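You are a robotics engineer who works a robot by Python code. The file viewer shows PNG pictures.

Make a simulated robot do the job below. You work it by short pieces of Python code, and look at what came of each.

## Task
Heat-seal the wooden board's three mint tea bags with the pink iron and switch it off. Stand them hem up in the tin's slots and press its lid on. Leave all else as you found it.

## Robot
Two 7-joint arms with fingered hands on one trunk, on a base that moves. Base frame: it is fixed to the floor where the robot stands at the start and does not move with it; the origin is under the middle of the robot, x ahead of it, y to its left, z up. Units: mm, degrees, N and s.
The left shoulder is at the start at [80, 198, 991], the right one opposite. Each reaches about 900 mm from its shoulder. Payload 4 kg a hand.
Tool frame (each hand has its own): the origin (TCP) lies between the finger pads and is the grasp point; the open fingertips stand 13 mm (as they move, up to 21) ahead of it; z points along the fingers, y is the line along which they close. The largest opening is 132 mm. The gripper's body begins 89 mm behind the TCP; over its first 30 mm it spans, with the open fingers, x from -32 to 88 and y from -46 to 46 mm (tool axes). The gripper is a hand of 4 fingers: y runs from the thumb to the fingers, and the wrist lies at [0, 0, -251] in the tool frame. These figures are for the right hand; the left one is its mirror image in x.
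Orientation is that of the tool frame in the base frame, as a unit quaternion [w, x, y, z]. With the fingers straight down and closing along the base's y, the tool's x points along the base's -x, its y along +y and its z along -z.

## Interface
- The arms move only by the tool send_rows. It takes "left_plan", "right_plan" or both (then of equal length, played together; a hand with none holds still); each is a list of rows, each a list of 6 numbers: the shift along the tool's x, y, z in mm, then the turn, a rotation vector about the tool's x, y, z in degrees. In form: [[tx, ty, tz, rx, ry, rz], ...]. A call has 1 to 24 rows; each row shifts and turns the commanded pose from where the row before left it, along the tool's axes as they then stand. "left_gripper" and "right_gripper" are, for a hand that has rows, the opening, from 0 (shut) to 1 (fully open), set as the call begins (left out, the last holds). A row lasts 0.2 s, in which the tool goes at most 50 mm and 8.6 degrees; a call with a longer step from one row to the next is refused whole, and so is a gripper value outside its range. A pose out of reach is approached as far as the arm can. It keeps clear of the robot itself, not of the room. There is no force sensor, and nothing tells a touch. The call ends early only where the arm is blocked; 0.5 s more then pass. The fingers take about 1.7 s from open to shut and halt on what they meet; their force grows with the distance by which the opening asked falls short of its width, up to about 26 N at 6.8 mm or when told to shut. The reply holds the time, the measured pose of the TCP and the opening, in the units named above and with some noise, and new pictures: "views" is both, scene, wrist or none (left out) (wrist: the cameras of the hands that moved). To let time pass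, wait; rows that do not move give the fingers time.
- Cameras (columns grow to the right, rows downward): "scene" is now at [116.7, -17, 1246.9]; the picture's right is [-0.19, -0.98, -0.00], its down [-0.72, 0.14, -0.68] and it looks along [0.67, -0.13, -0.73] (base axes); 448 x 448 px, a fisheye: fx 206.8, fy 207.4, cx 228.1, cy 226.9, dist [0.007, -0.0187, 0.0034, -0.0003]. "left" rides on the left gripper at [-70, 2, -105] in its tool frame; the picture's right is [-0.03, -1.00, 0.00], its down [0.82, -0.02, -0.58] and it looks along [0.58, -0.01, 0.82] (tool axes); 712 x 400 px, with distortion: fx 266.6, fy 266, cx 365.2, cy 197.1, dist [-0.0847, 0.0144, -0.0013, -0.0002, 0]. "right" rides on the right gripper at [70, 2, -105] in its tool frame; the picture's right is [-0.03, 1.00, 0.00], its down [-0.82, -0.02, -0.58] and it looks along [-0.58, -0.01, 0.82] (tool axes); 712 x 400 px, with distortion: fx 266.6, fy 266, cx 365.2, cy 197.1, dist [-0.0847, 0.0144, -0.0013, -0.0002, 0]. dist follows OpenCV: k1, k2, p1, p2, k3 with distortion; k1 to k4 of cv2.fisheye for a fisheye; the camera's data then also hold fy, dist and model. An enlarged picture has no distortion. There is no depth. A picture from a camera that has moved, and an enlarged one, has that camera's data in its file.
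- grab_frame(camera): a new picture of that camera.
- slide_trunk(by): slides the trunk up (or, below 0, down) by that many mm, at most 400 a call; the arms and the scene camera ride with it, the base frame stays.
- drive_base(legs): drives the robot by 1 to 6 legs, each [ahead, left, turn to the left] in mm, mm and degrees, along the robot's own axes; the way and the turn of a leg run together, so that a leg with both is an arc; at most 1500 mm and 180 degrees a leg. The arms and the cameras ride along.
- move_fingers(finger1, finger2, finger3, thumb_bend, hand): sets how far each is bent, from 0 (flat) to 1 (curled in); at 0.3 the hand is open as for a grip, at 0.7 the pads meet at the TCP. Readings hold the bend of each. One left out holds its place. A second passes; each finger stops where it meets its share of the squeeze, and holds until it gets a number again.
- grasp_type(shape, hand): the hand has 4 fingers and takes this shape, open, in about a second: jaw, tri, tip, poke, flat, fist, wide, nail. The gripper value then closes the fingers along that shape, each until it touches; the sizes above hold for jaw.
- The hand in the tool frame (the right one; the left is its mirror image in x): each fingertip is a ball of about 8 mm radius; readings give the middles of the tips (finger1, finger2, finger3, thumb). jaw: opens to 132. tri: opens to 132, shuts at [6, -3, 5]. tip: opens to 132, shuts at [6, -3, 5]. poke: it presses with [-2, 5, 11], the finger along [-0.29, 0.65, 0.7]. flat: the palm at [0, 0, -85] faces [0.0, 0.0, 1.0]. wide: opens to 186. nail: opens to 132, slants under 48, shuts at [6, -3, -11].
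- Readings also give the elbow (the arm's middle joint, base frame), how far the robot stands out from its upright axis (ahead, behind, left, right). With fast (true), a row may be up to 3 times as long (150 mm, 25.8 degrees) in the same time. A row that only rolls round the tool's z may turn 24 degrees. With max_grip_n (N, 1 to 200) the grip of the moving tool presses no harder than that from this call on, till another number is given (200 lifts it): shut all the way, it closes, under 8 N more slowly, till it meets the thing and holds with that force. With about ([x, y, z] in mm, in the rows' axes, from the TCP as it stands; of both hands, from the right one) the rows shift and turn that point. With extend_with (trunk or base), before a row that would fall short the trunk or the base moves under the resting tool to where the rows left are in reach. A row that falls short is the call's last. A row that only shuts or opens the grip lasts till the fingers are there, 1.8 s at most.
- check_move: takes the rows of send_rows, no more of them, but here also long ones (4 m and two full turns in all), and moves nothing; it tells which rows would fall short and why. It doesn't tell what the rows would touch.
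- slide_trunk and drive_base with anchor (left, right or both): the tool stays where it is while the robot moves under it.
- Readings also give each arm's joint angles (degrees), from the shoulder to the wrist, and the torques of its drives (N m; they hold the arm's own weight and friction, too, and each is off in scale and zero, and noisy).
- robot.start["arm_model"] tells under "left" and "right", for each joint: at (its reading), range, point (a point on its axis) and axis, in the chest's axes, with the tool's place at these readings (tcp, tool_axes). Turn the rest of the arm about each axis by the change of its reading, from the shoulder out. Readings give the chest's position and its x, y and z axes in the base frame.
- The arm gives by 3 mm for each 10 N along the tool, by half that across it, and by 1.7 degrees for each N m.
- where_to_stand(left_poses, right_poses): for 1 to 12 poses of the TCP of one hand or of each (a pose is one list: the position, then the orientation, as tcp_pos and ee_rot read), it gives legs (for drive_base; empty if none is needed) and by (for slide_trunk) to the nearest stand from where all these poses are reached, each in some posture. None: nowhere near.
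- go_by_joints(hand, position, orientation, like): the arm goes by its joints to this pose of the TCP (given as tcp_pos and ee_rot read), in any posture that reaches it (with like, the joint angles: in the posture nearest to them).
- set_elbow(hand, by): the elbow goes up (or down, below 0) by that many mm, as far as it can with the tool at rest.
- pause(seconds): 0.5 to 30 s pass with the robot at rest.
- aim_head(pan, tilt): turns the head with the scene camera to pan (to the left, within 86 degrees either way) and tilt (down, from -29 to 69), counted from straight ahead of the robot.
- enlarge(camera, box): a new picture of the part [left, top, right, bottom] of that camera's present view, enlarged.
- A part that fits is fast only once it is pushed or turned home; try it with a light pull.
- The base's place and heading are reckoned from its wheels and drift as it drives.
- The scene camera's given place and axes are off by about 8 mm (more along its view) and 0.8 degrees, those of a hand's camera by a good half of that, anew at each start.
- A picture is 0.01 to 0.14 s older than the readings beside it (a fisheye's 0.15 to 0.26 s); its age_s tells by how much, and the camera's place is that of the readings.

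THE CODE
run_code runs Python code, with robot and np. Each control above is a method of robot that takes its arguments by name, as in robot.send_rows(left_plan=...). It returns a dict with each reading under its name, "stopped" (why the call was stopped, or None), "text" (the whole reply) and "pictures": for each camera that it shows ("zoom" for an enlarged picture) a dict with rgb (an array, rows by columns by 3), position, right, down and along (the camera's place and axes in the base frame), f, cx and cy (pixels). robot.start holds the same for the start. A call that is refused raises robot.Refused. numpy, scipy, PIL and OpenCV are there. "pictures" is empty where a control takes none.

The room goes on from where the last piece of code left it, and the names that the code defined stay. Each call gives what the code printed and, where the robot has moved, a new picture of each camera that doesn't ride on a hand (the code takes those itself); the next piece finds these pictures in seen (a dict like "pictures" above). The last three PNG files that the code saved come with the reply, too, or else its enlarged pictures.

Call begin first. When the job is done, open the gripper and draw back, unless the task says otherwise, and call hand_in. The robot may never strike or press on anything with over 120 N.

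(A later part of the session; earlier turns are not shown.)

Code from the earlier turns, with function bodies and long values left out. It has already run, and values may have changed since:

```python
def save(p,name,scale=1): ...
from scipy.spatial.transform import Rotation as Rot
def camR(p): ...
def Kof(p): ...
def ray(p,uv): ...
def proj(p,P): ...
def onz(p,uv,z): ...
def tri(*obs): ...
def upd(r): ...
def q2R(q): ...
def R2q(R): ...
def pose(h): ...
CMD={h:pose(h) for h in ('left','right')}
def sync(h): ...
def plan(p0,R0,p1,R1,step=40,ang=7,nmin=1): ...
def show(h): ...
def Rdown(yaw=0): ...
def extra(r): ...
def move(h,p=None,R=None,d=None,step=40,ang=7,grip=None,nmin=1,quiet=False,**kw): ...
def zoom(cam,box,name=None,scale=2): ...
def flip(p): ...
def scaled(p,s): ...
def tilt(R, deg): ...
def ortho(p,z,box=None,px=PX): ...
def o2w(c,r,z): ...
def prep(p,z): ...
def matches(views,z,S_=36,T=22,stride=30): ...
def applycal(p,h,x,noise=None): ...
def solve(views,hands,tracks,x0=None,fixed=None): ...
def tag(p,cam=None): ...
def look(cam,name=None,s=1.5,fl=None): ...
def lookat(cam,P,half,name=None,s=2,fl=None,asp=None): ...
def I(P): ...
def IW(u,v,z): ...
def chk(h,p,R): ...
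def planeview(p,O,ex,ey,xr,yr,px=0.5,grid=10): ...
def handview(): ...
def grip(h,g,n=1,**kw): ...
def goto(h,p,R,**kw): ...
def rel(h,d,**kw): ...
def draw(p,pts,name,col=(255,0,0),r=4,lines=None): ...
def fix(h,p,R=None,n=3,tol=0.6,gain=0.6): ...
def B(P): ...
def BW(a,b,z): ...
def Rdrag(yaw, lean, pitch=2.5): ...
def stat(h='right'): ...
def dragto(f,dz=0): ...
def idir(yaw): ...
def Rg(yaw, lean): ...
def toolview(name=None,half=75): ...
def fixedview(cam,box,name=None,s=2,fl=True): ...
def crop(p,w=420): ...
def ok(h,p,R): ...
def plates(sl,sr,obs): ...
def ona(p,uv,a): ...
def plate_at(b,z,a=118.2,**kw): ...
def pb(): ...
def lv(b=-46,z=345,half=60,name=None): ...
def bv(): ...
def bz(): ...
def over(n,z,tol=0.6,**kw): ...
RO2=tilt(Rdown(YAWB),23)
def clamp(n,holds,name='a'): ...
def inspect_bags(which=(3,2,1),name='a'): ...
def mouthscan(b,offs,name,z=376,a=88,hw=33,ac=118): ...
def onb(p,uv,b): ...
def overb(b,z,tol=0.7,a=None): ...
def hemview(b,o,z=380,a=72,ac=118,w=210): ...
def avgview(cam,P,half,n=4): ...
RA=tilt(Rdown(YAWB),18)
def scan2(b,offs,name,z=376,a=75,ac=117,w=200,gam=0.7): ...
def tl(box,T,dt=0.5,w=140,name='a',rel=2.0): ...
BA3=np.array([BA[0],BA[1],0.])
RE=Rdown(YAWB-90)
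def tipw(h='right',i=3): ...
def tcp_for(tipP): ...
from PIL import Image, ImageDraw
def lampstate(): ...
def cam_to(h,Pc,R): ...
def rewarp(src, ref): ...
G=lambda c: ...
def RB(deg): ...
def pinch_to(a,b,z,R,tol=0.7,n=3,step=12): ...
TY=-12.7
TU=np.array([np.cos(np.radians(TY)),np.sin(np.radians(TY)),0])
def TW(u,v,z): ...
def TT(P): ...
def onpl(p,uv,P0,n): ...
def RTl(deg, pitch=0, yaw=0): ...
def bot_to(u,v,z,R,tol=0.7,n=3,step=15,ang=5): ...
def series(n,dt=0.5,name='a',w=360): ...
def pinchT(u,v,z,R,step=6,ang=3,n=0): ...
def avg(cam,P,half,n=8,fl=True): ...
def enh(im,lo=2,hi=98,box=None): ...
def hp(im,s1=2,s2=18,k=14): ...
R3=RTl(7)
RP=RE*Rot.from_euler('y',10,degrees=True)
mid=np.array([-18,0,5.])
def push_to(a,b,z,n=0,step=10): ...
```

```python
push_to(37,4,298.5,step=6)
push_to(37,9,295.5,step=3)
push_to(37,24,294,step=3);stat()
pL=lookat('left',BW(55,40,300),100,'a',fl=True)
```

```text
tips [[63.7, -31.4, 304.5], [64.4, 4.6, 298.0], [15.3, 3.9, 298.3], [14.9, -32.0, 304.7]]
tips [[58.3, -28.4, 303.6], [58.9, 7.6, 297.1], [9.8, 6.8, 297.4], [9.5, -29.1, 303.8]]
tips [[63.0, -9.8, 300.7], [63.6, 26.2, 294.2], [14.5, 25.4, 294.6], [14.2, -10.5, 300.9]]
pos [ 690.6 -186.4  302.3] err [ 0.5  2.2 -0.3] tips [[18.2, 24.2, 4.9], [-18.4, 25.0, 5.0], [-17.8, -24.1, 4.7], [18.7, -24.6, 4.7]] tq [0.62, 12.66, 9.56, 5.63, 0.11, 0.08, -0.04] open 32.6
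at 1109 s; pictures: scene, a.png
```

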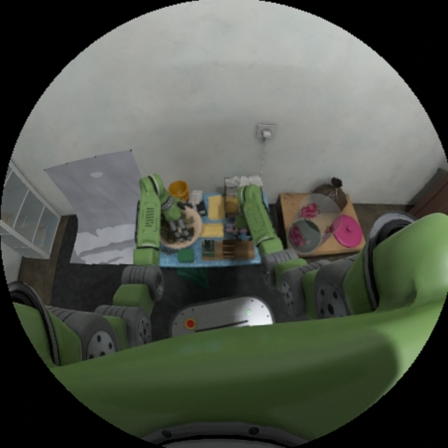

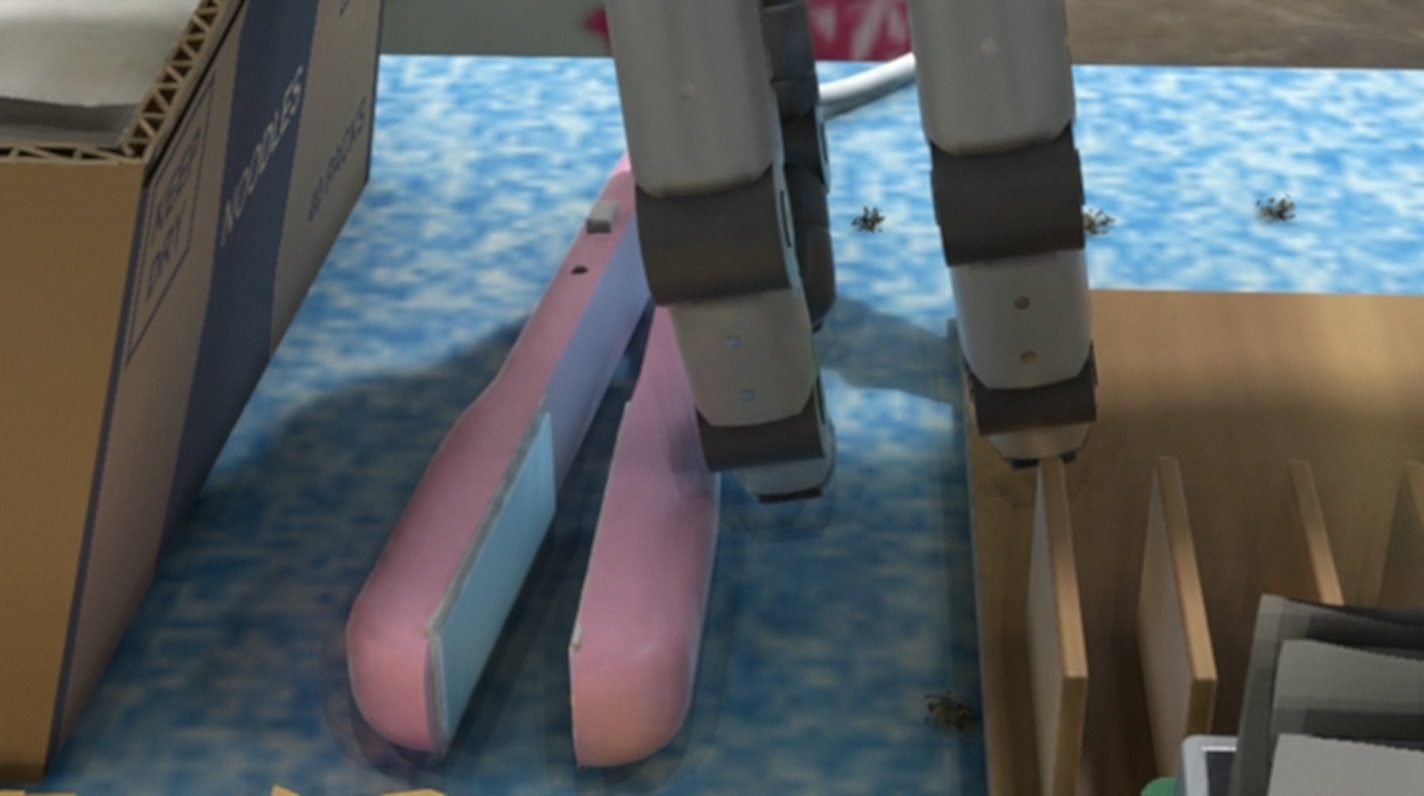

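```python
push_to(36,40,294,step=3)
push_to(36,32,298,step=5)
push_to(36,22,345,step=20)
move('right',BW(30,-20,430),RE,quiet=True)
pL=lookat('left',BW(55,50,300),120,'a',fl=True)
pR=lookat('right',BW(50,60,300),130,'b')
```

```text
tips [[61.0, 4.1, 300.2], [61.6, 40.1, 293.7], [12.5, 39.3, 294.0], [12.2, 3.4, 300.4]]
tips [[58.3, -4.0, 304.4], [59.0, 32.0, 298.0], [9.9, 31.3, 298.4], [9.5, -4.6, 304.7]]
tips [[63.1, -14.7, 351.0], [63.7, 21.3, 344.6], [14.6, 20.5, 345.0], [14.3, -15.4, 351.3]]
at 1113 s; pictures: scene, a.png, b.png
```

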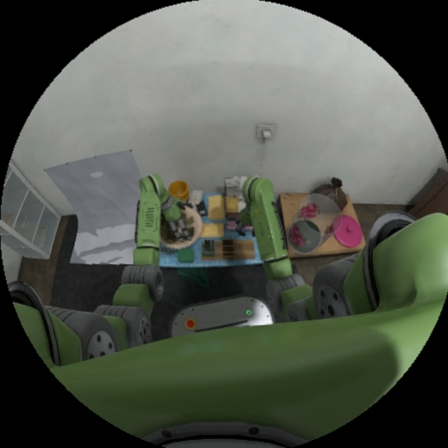

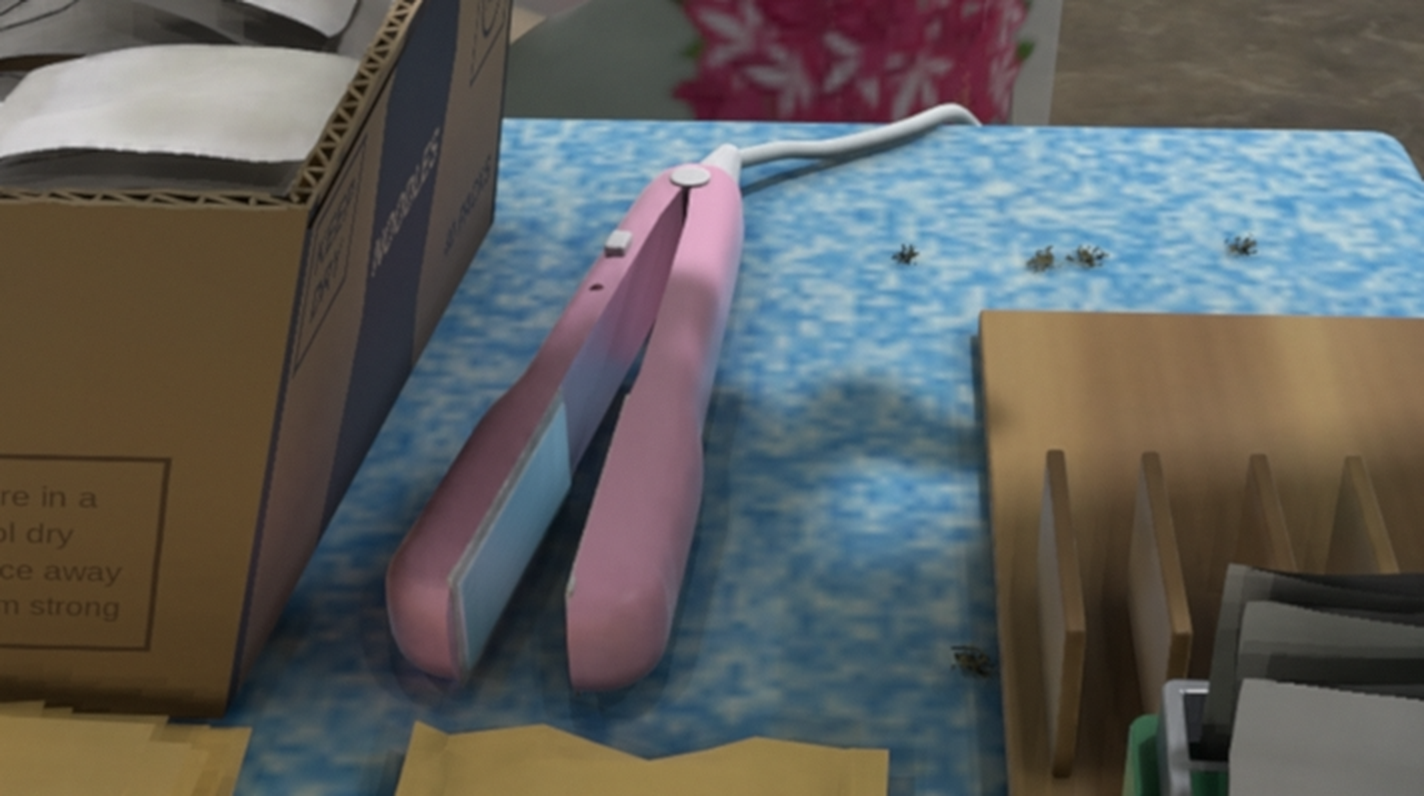

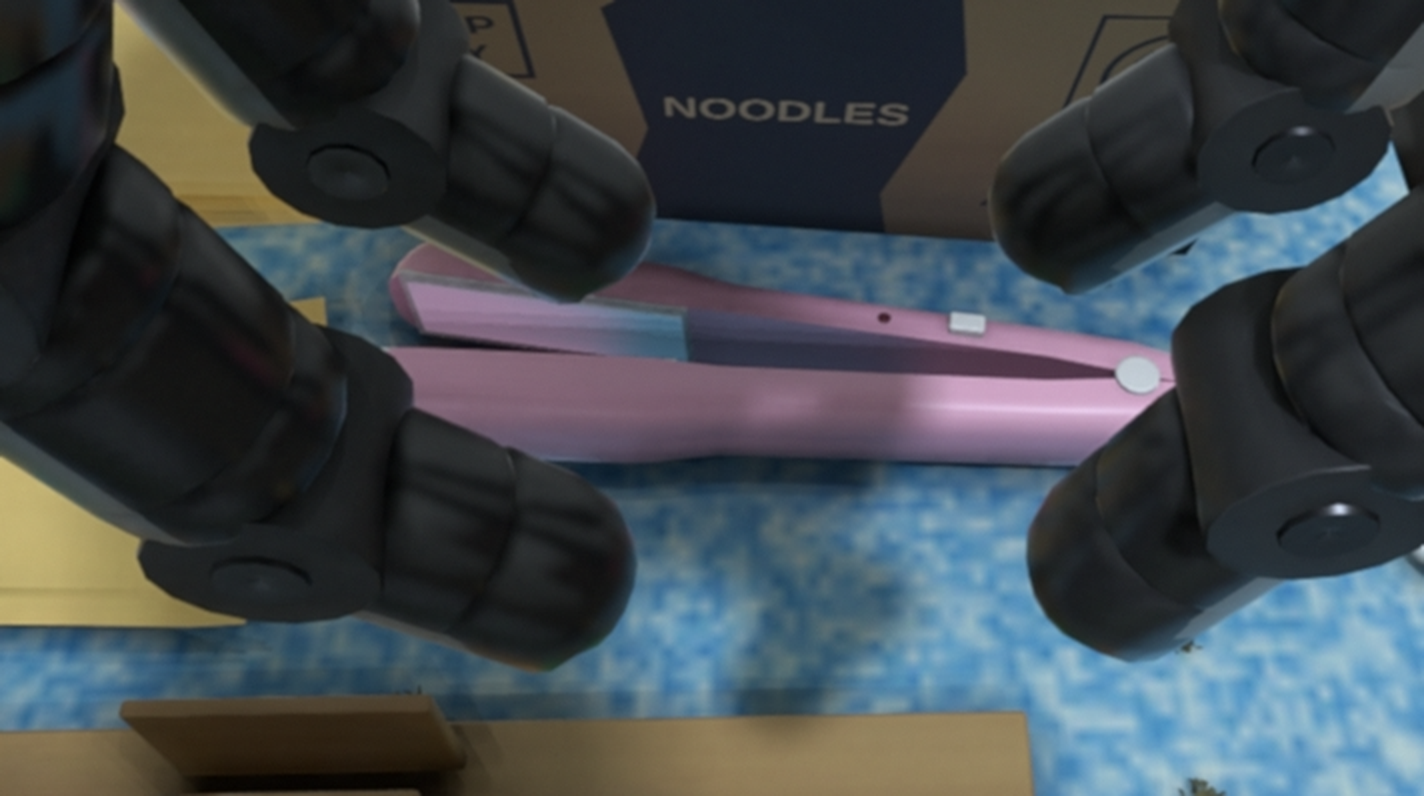

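```python
print('hinge',B(tri((pR,(1137,375)),(pL,(690,176)))[0]))
move('left',BW(330,-40,450),RA,quiet=True)
move('left',BW(450,-80,440),RA,quiet=True)
r=grip('right',0.70,n=2,max_grip_n=200)
LIDP=np.array([651,95,315.]);print(B(LIDP))
t=BW(309,-77,400);print(ok('right',t,RE))
move('right',BW(150,-70,440),RE,quiet=True)
move('right',BW(309,-77,420),RE,quiet=True)
goto('right',BW(309,-77,375),RE)
pL=lookat('left',LIDP-[0,0,10],80,'a',fl=True)
pR=lookat('right',LIDP-[0,0,10],75,'b')
```

```text
hinge [-28.5  57.3 299.3]
open 89.9 bend [0.42, 0.42, 0.42, 0.43] [[18.4, 54.1, 5.1], [-17.6, 53.5, 5.5], [-17.4, -54.8, 5.8], [18.8, -54.0, 4.6]] []
[309.5 -77.2 315. ]
(True, 'every row is in reach')
right at [650.2  94.2 375.7] off [-0.9 -0.2  0.7] rot [ 0.1 -0.   0.2]
at 1123 s; pictures: scene, a.png, b.png
```

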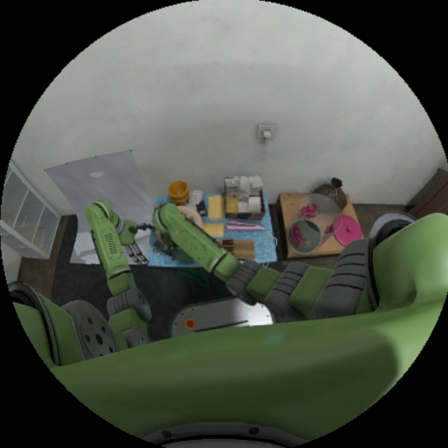

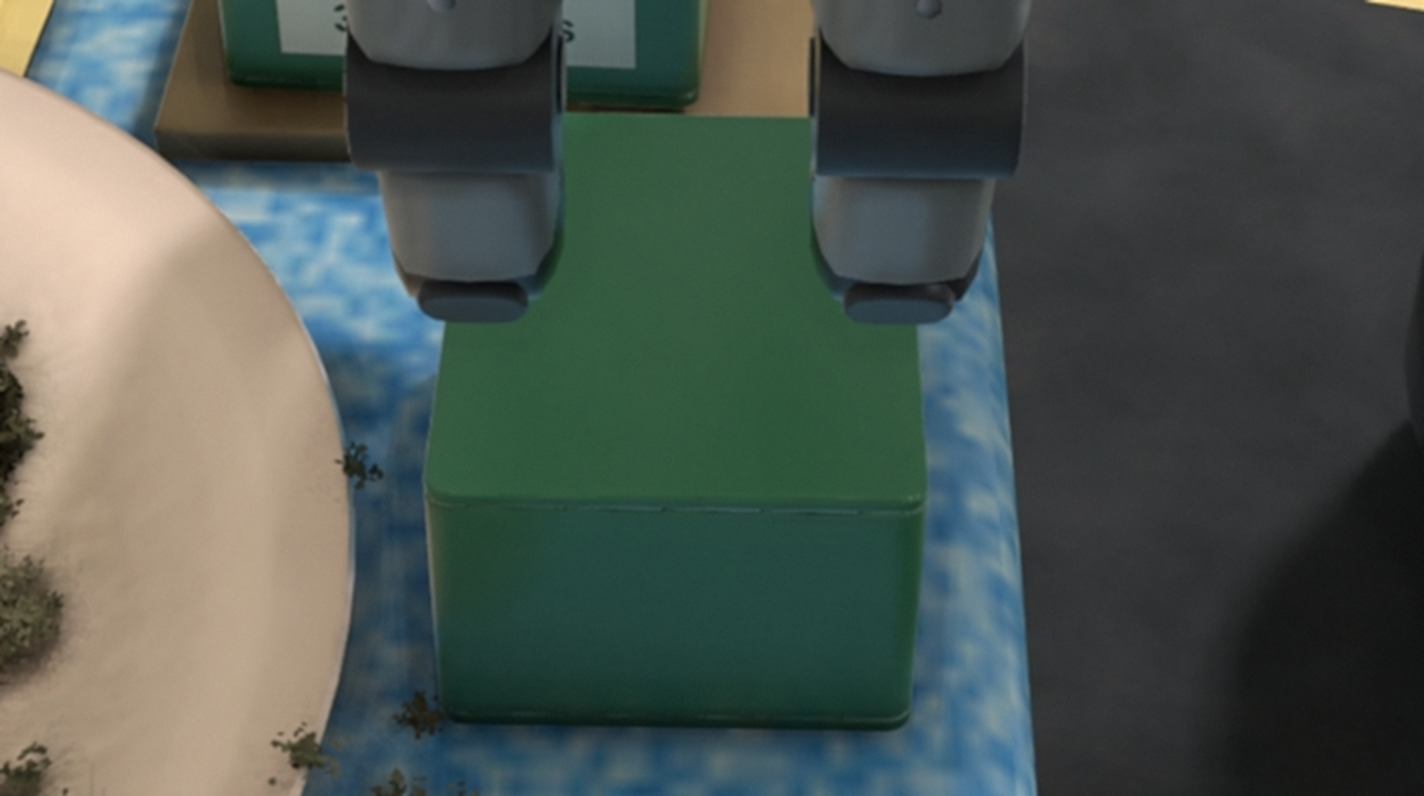

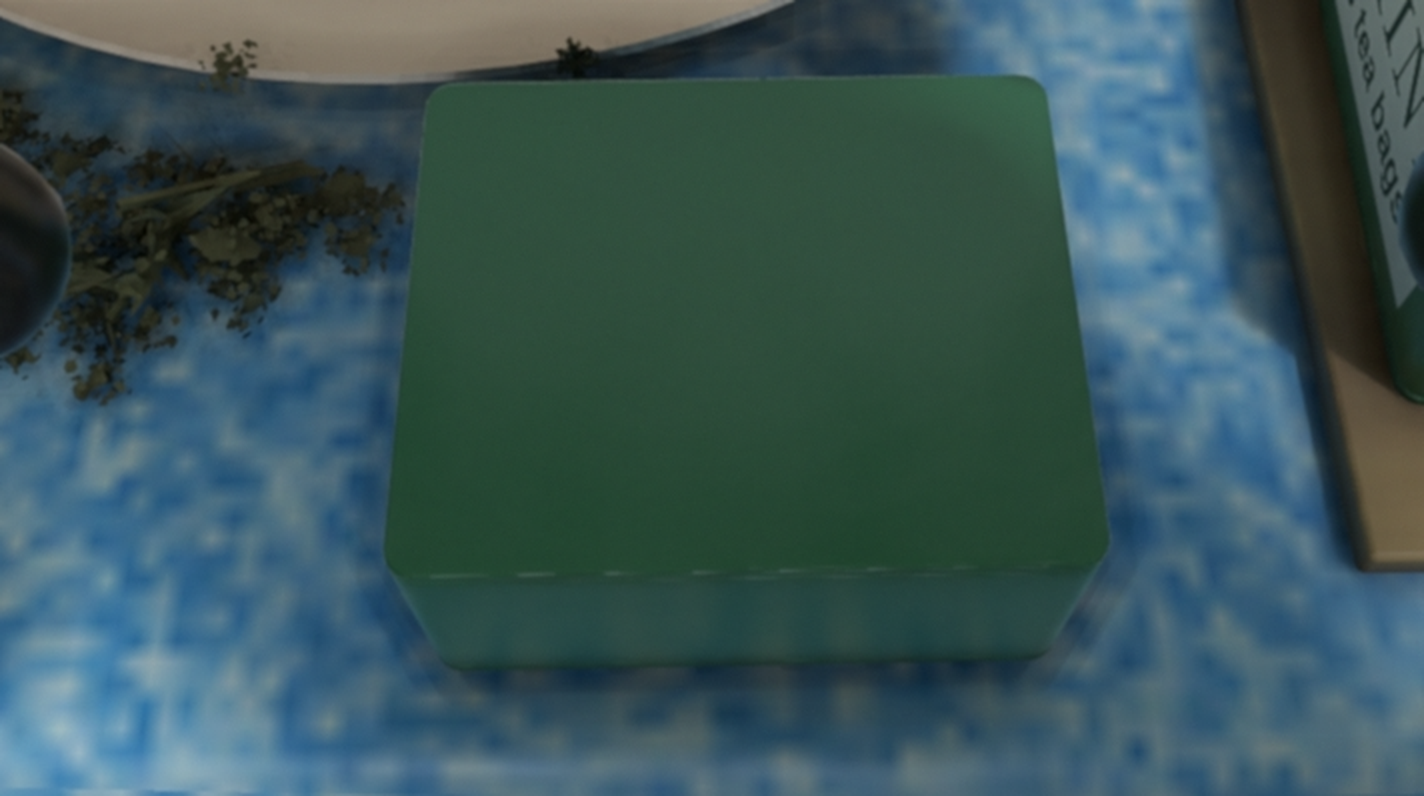

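```python
for k,(u,v) in {'fl':((427,85),(424,502)),'nl':((381,577),(928,509))}.items():
    P,e=tri((pR,u),(pL,v));print(k,B(P),e)
zt=315
C=[B(onz(pR,uv,zt)) for uv in ((427,85),(1043,74),(1113,567),(381,577))]
for c in C: print(c)
C=np.array(C);print('centre',C.mean(0),'long',np.linalg.norm(C[0]-C[1]),np.linalg.norm(C[3]-C[2]),'short',np.linalg.norm(C[0]-C[3]),np.linalg.norm(C[1]-C[2]))
d=(C[0]-C[1])+(C[3]-C[2]);print('dev',np.degrees(np.arctan2(d[1],d[0])))
d=(C[0]-C[3])+(C[1]-C[2]);print('dev',-np.degrees(np.arctan2(d[0],d[1])))
print('bottom',B(onpl(pL,(675,727),BW(C[0][0],0,0),BA3)))
```

```text
fl [340.6 -49.9 314.2] [0.9 0.9]
nl [ 340.5 -102.5  314.1] [0.8 0.8]
[340.2 -49.5 315. ]
[272.9 -49.3 315. ]
[ 272.9 -102.3  315. ]
[ 340.1 -102.   315. ]
centre [306.5 -75.8 315. ] long 67.31856700687118 67.18915600193259 short 52.550824542621775 53.02312038470877
dev 0.04948016803402108
dev -0.09368525819884316
bottom [340.2 -77.  278.9]
at 1123 s; pictures: none, as the robot has not moved
```

```python
r=grip('right',82/132,n=2)
def rto(t,R,n=3,step=15,tol=0.7,ang=6):
    p,Rm=pose('right');e=CMD['right'][0]-p
    if np.linalg.norm(e)>7: e=e*0
    move('right',np.array(t)+e,R,quiet=True,step=step,ang=ang)
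    if n: fix('right',t,R,n=n,tol=tol,gain=0.5)
rto(BW(306.5,-75.8,336),RE)
rto(BW(306.5,-75.8,309),RE,step=8)
i0=lookat('right',LIDP-[0,0,10],80)
r=grip('right',0.0,n=2,max_grip_n=12);upd(robot.pause(seconds=0.5));stat()
i1=lookat('right',LIDP-[0,0,10],80)
GZ=pose('right')[0][2]
move('right',d=[0,0,12],step=4,quiet=True)
move('right',d=[0,0,40],step=12,quiet=True);stat()
Image.fromarray(np.vstack([i0['rgb'],i1['rgb']]).astype(np.uint8)).save('b.png')
pL=lookat('left',BW(306,-76,350),90,'a',fl=True)
```

```text
open 80.8 bend [0.45, 0.46, 0.45, 0.46] [[18.2, 47.5, 4.7], [-18.2, 48.1, 4.7], [-18.4, -48.8, 5.5], [18.7, -48.8, 5.1]] []
right at [652.8  92.7 337.1] off [0.9 0.9 1.1] rot [ 0.2 -0.1 -0.1]
right at [652.2  91.9 308.5] off [ 0.3  0.1 -0.5] rot [ 0.1 -0.  -0.3]
open 61.9 bend [0.51, 0.51, 0.51, 0.51] [[18.1, 39.5, 5.2], [-18.3, 38.8, 5.1], [-18.5, -39.9, 5.4], [19.1, -39.1, 5.5]] []
pos [652.1  91.6 308.5] err [ 0.4  2.  -0.1] tips [[18.1, 39.5, 5.2], [-18.3, 38.8, 5.1], [-18.5, -39.9, 5.4], [19.1, -39.1, 5.5]] tq [0.32, 13.33, 9.95, 5.99, 0.02, -0.02, 0.01] open 61.9
pos [651.7  90.9 358.4] err [ 0.   1.3 -2.2] tips [[18.1, 39.5, 5.2], [-18.3, 38.8, 5.1], [-18.5, -39.9, 5.4], [19.1, -39.1, 5.5]] tq [0.25, 13.62, 10.41, 6.09, -0.06, 0.15, -0.06] open 61.9
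at 1132 s; pictures: scene, b.png, a.png
```

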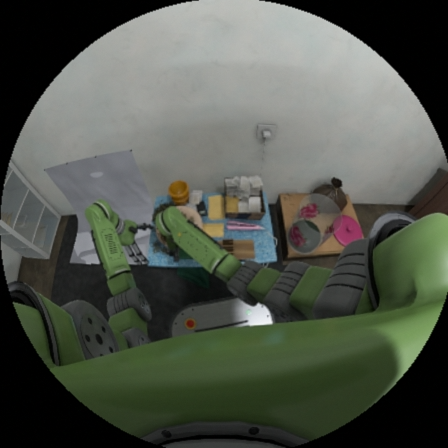

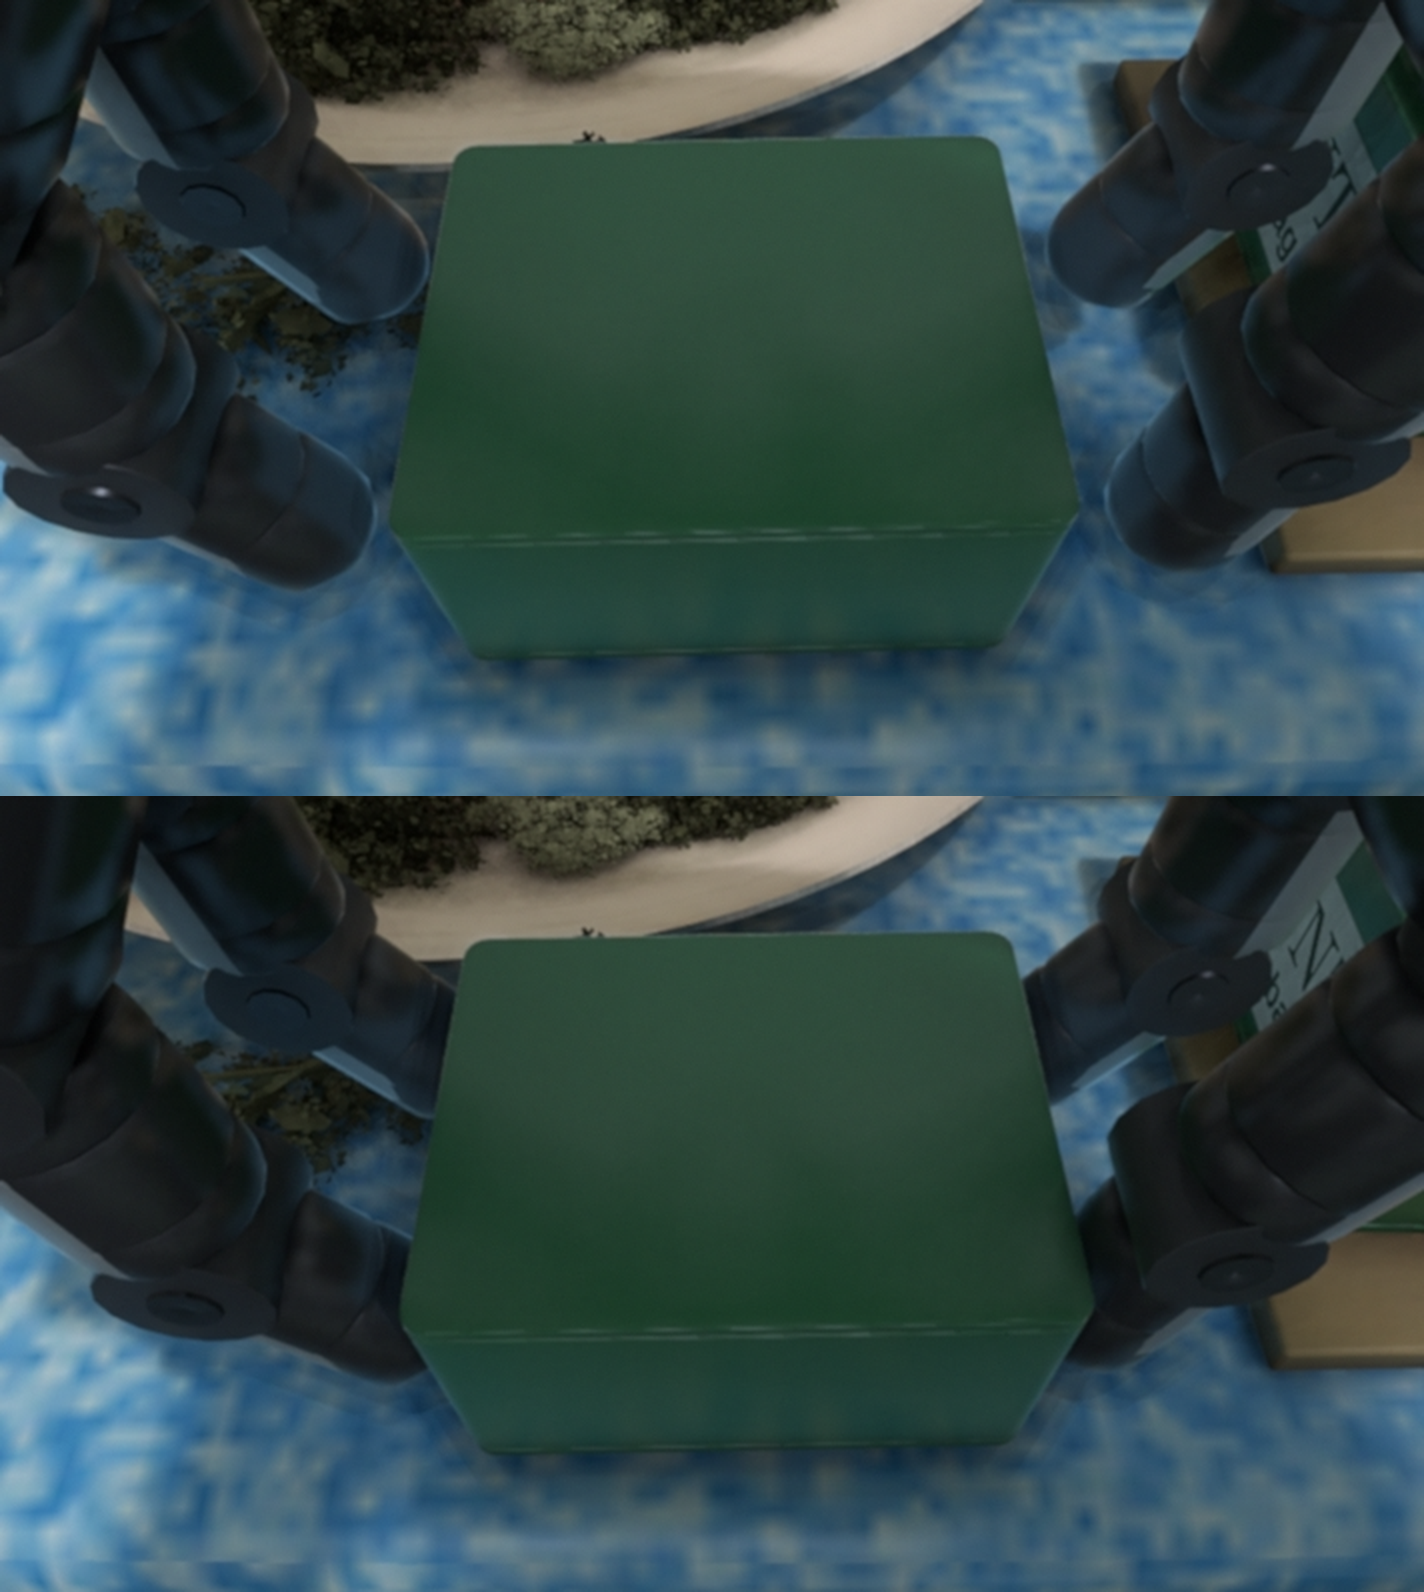

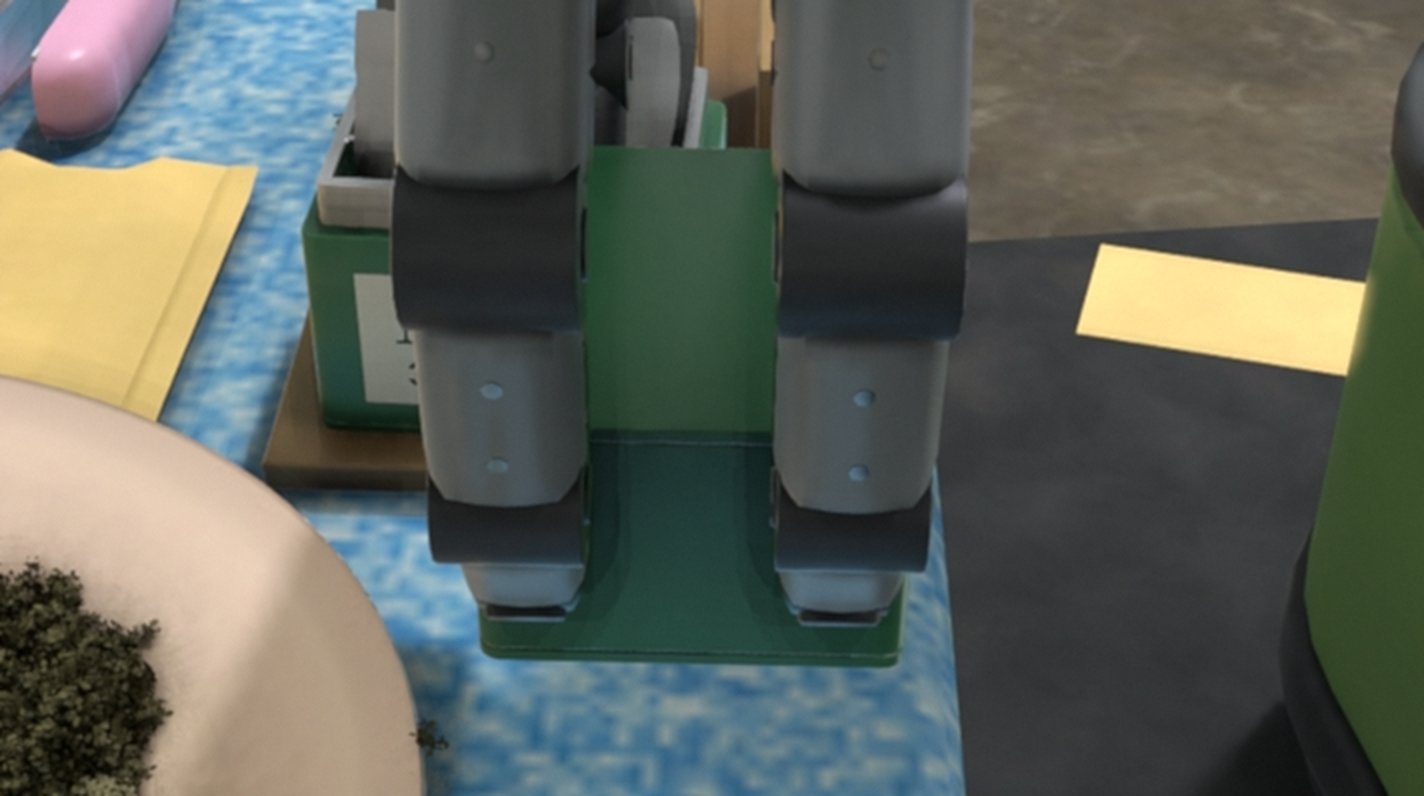

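```python
RLID=Rdown(TY+90)
move('right',BW(290,-70,410),RE,quiet=True,step=20)
move('right',TW(0,15,405),RLID,quiet=True,step=15,ang=6)
rto(TW(-1.5,1.5,394),RLID)
move('left',BW(335,-45,410),RO2,quiet=True)
move('left',BW(335,-45,385),RO2,quiet=True)
pL=lookat('left',TW(0,15,350),70,'a',fl=True)
pR=lookat('right',TW(0,-20,350),65,'b')
print(TT(pL['position']))
```

```text
right at [662.1 -14.4 394.1] off [-1.5  1.3  0.1] rot [-0.1  0.2  0.2]
[-15.4 244.1 458.3]
at 1141 s; pictures: scene, a.png, b.png
```

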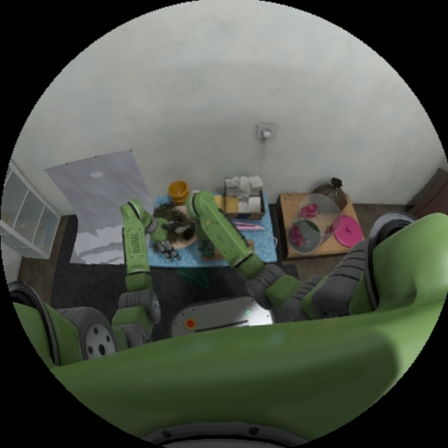

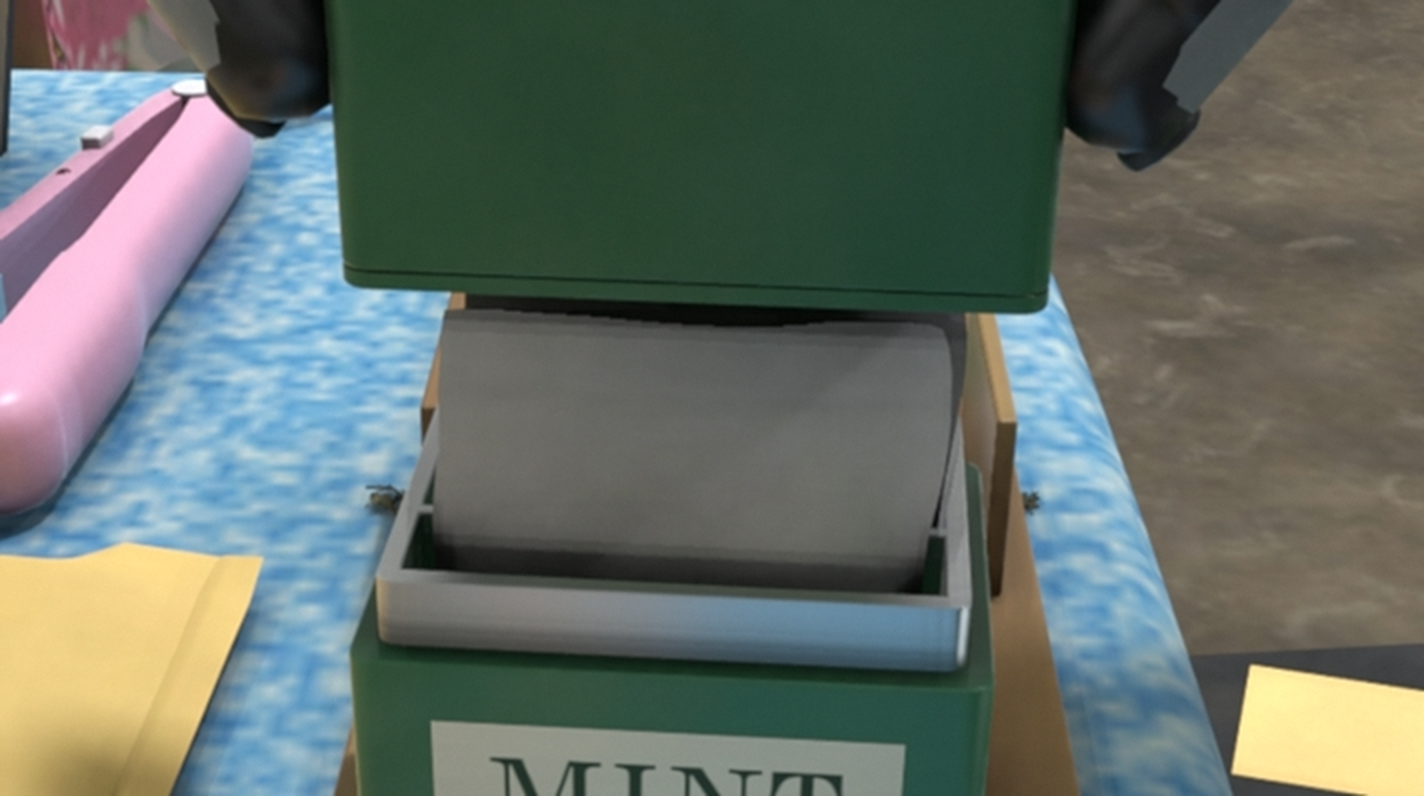

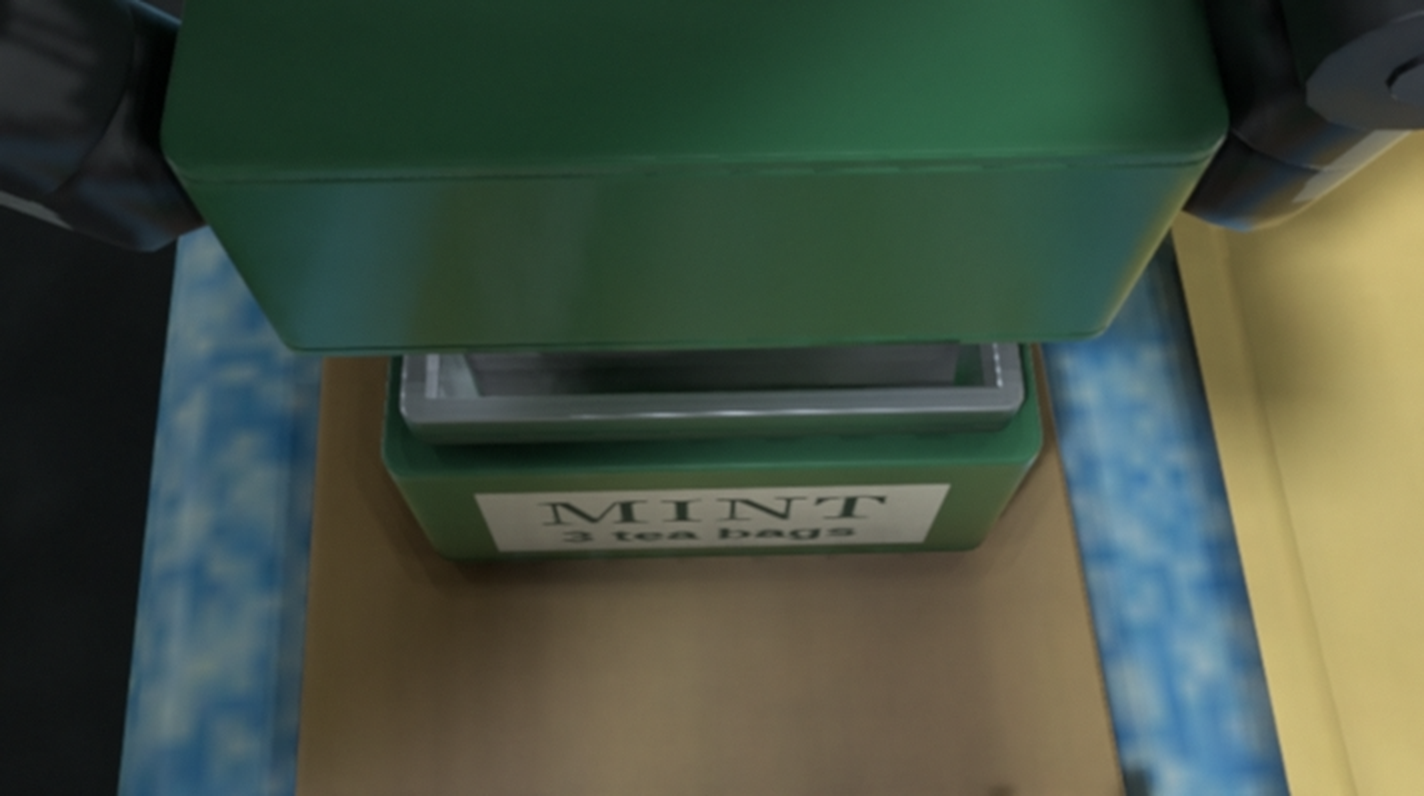

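```python
zl=pose('right')[0][2]-28.5;print(zl,TT(pose('right')[0]))
def edge(p,a,b,z):
    A,Bp=TT(onz(p,a,z)),TT(onz(p,b,z));d=Bp-A
    if d[0]<0:d=-d
    return (A+Bp)/2,round(np.linalg.norm(d),1),round(np.degrees(np.arctan2(d[1],d[0])),1)
print('R lid',edge(pR,(284,352),(1107,338),zl),'tin',edge(pR,(381,477),(1043,462),325.7))
print('L lid',edge(pL,(343,286),(1048,313),zl),'tin',edge(pL,(350,658),(994,687),325.7))
RFt=tilt(Rdown(TY+180),20)
tF=TW(-150,0,372)
move('left',BW(335,-60,420),RA,quiet=True)
for tt,RR in ((TW(-150,100,420),tilt(Rdown(TY+135),15)),(tF,RFt)): print(ok('left',tt,RR))
```

```text
365.8 [ -3.1   2.5 394.3]
R lid (array([ -1. , -24.3, 365.8]), np.float64(66.1), np.float64(-0.1)) tin (array([  0.6, -23.7, 325.7]), np.float64(66.7), np.float64(0.2))
L lid (array([ -1.7,  26.9, 365.8]), np.float64(67.1), np.float64(0.7)) tin (array([ -0.1,  29.6, 325.7]), np.float64(66.4), np.float64(0.6))
(True, 'every row is in reach')
(True, 'every row is in reach')
at 1142 s; pictures: scene
```

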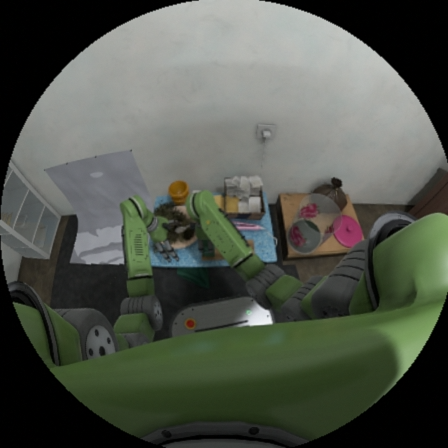

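```python
move('left',TW(-150,100,420),tilt(Rdown(TY+135),15),quiet=True)
move('left',TW(-150,2,380),RFt,quiet=True)
pF=lookat('left',TW(-30,2,348),60,'a',fl=True);print(TT(pF['position']))
```

```text
[-256.7    1.6  457.4]
at 1146 s; pictures: scene, a.png
```

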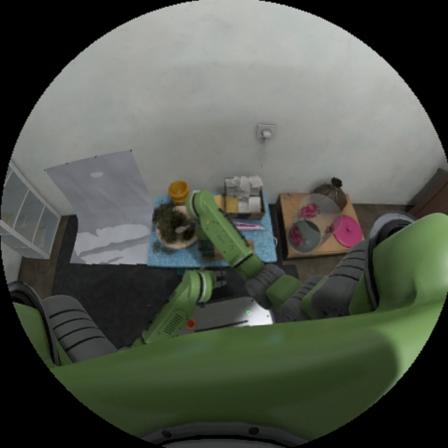

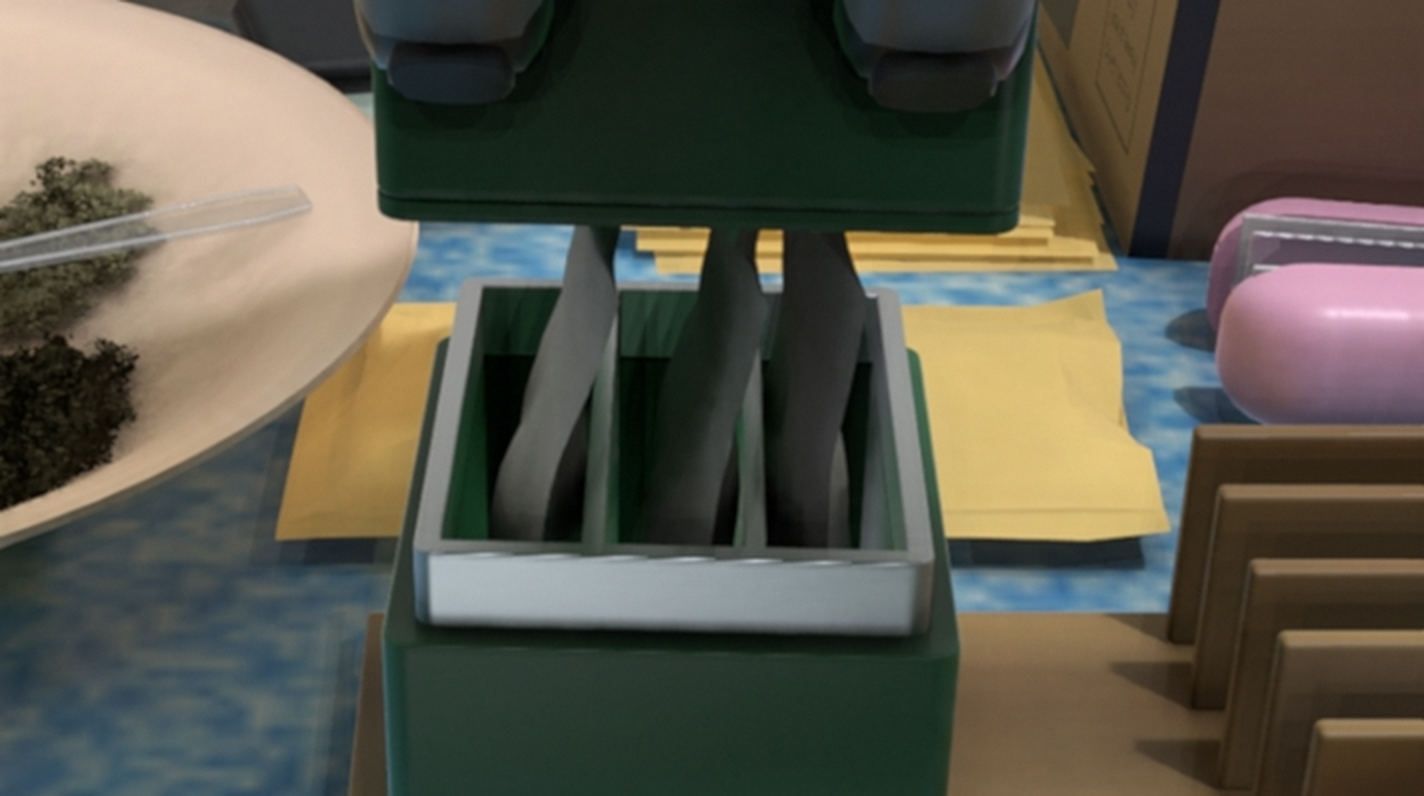

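```python
def fe(p,a,b,u):
    A,Bp=TT(onpl(p,a,TW(u,0,0),TU)),TT(onpl(p,b,TW(u,0,0),TU));d=A-Bp
    return ((A+Bp)/2).round(2),round(np.linalg.norm(d),1),round(np.degrees(np.arctan2(d[2],d[1])),1)
L_=fe(pF,(378,218),(1019,235),-35.1);T_=fe(pF,(384,645),(959,658),-33.5);N_=fe(pF,(416,552),(934,565),-30.7)
print(L_,T_,N_)
dv=T_[0][1]-L_[0][1];print(dv)
c=TT(pose('right')[0]);LU,LV=c[0]+1.6,c[1]+dv;print('aligned tcp',LU,LV)
rto(TW(LU-1.8,LV,388),RLID,n=2)
rto(TW(LU-1.8,LV,376),RLID,n=1,step=4)
i0=lookat('left',TW(-30,2,340),55,None,fl=True)
rto(TW(LU-1.2,LV,366.5),RLID,n=2,step=4)
pF=lookat('left',TW(-30,2,335),50,'a',fl=True)
pR=lookat('right',TW(0,-24,335),55,'b')
print(TT(pose('right')[0]))
```

```text
(array([-35.1,   0.8, 366.5]), np.float64(52.5), np.float64(0.0)) (array([-33.5,   2.2, 325.1]), np.float64(52.2), np.float64(-0.2)) (array([-30.7,   2.1, 333.2]), np.float64(46.6), np.float64(-0.1))
1.37
aligned tcp -1.6179130477530452 3.8225569549147727
right at [662.3 -13.2 387.5] off [ 0.1 -0.2 -0.5] rot [ 0.1 -0.3 -0.1]
right at [662.8 -12.5 375.5] off [ 0.6  0.5 -0.5] rot [-0.  -0.2 -0.1]
right at [660.6 -12.8 366.6] off [-2.2  0.4  0.1] rot [-0.  -0.2 -0.1]
[ -5.    3.7 366.6]
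at 1152 s; pictures: scene, a.png, b.png
```

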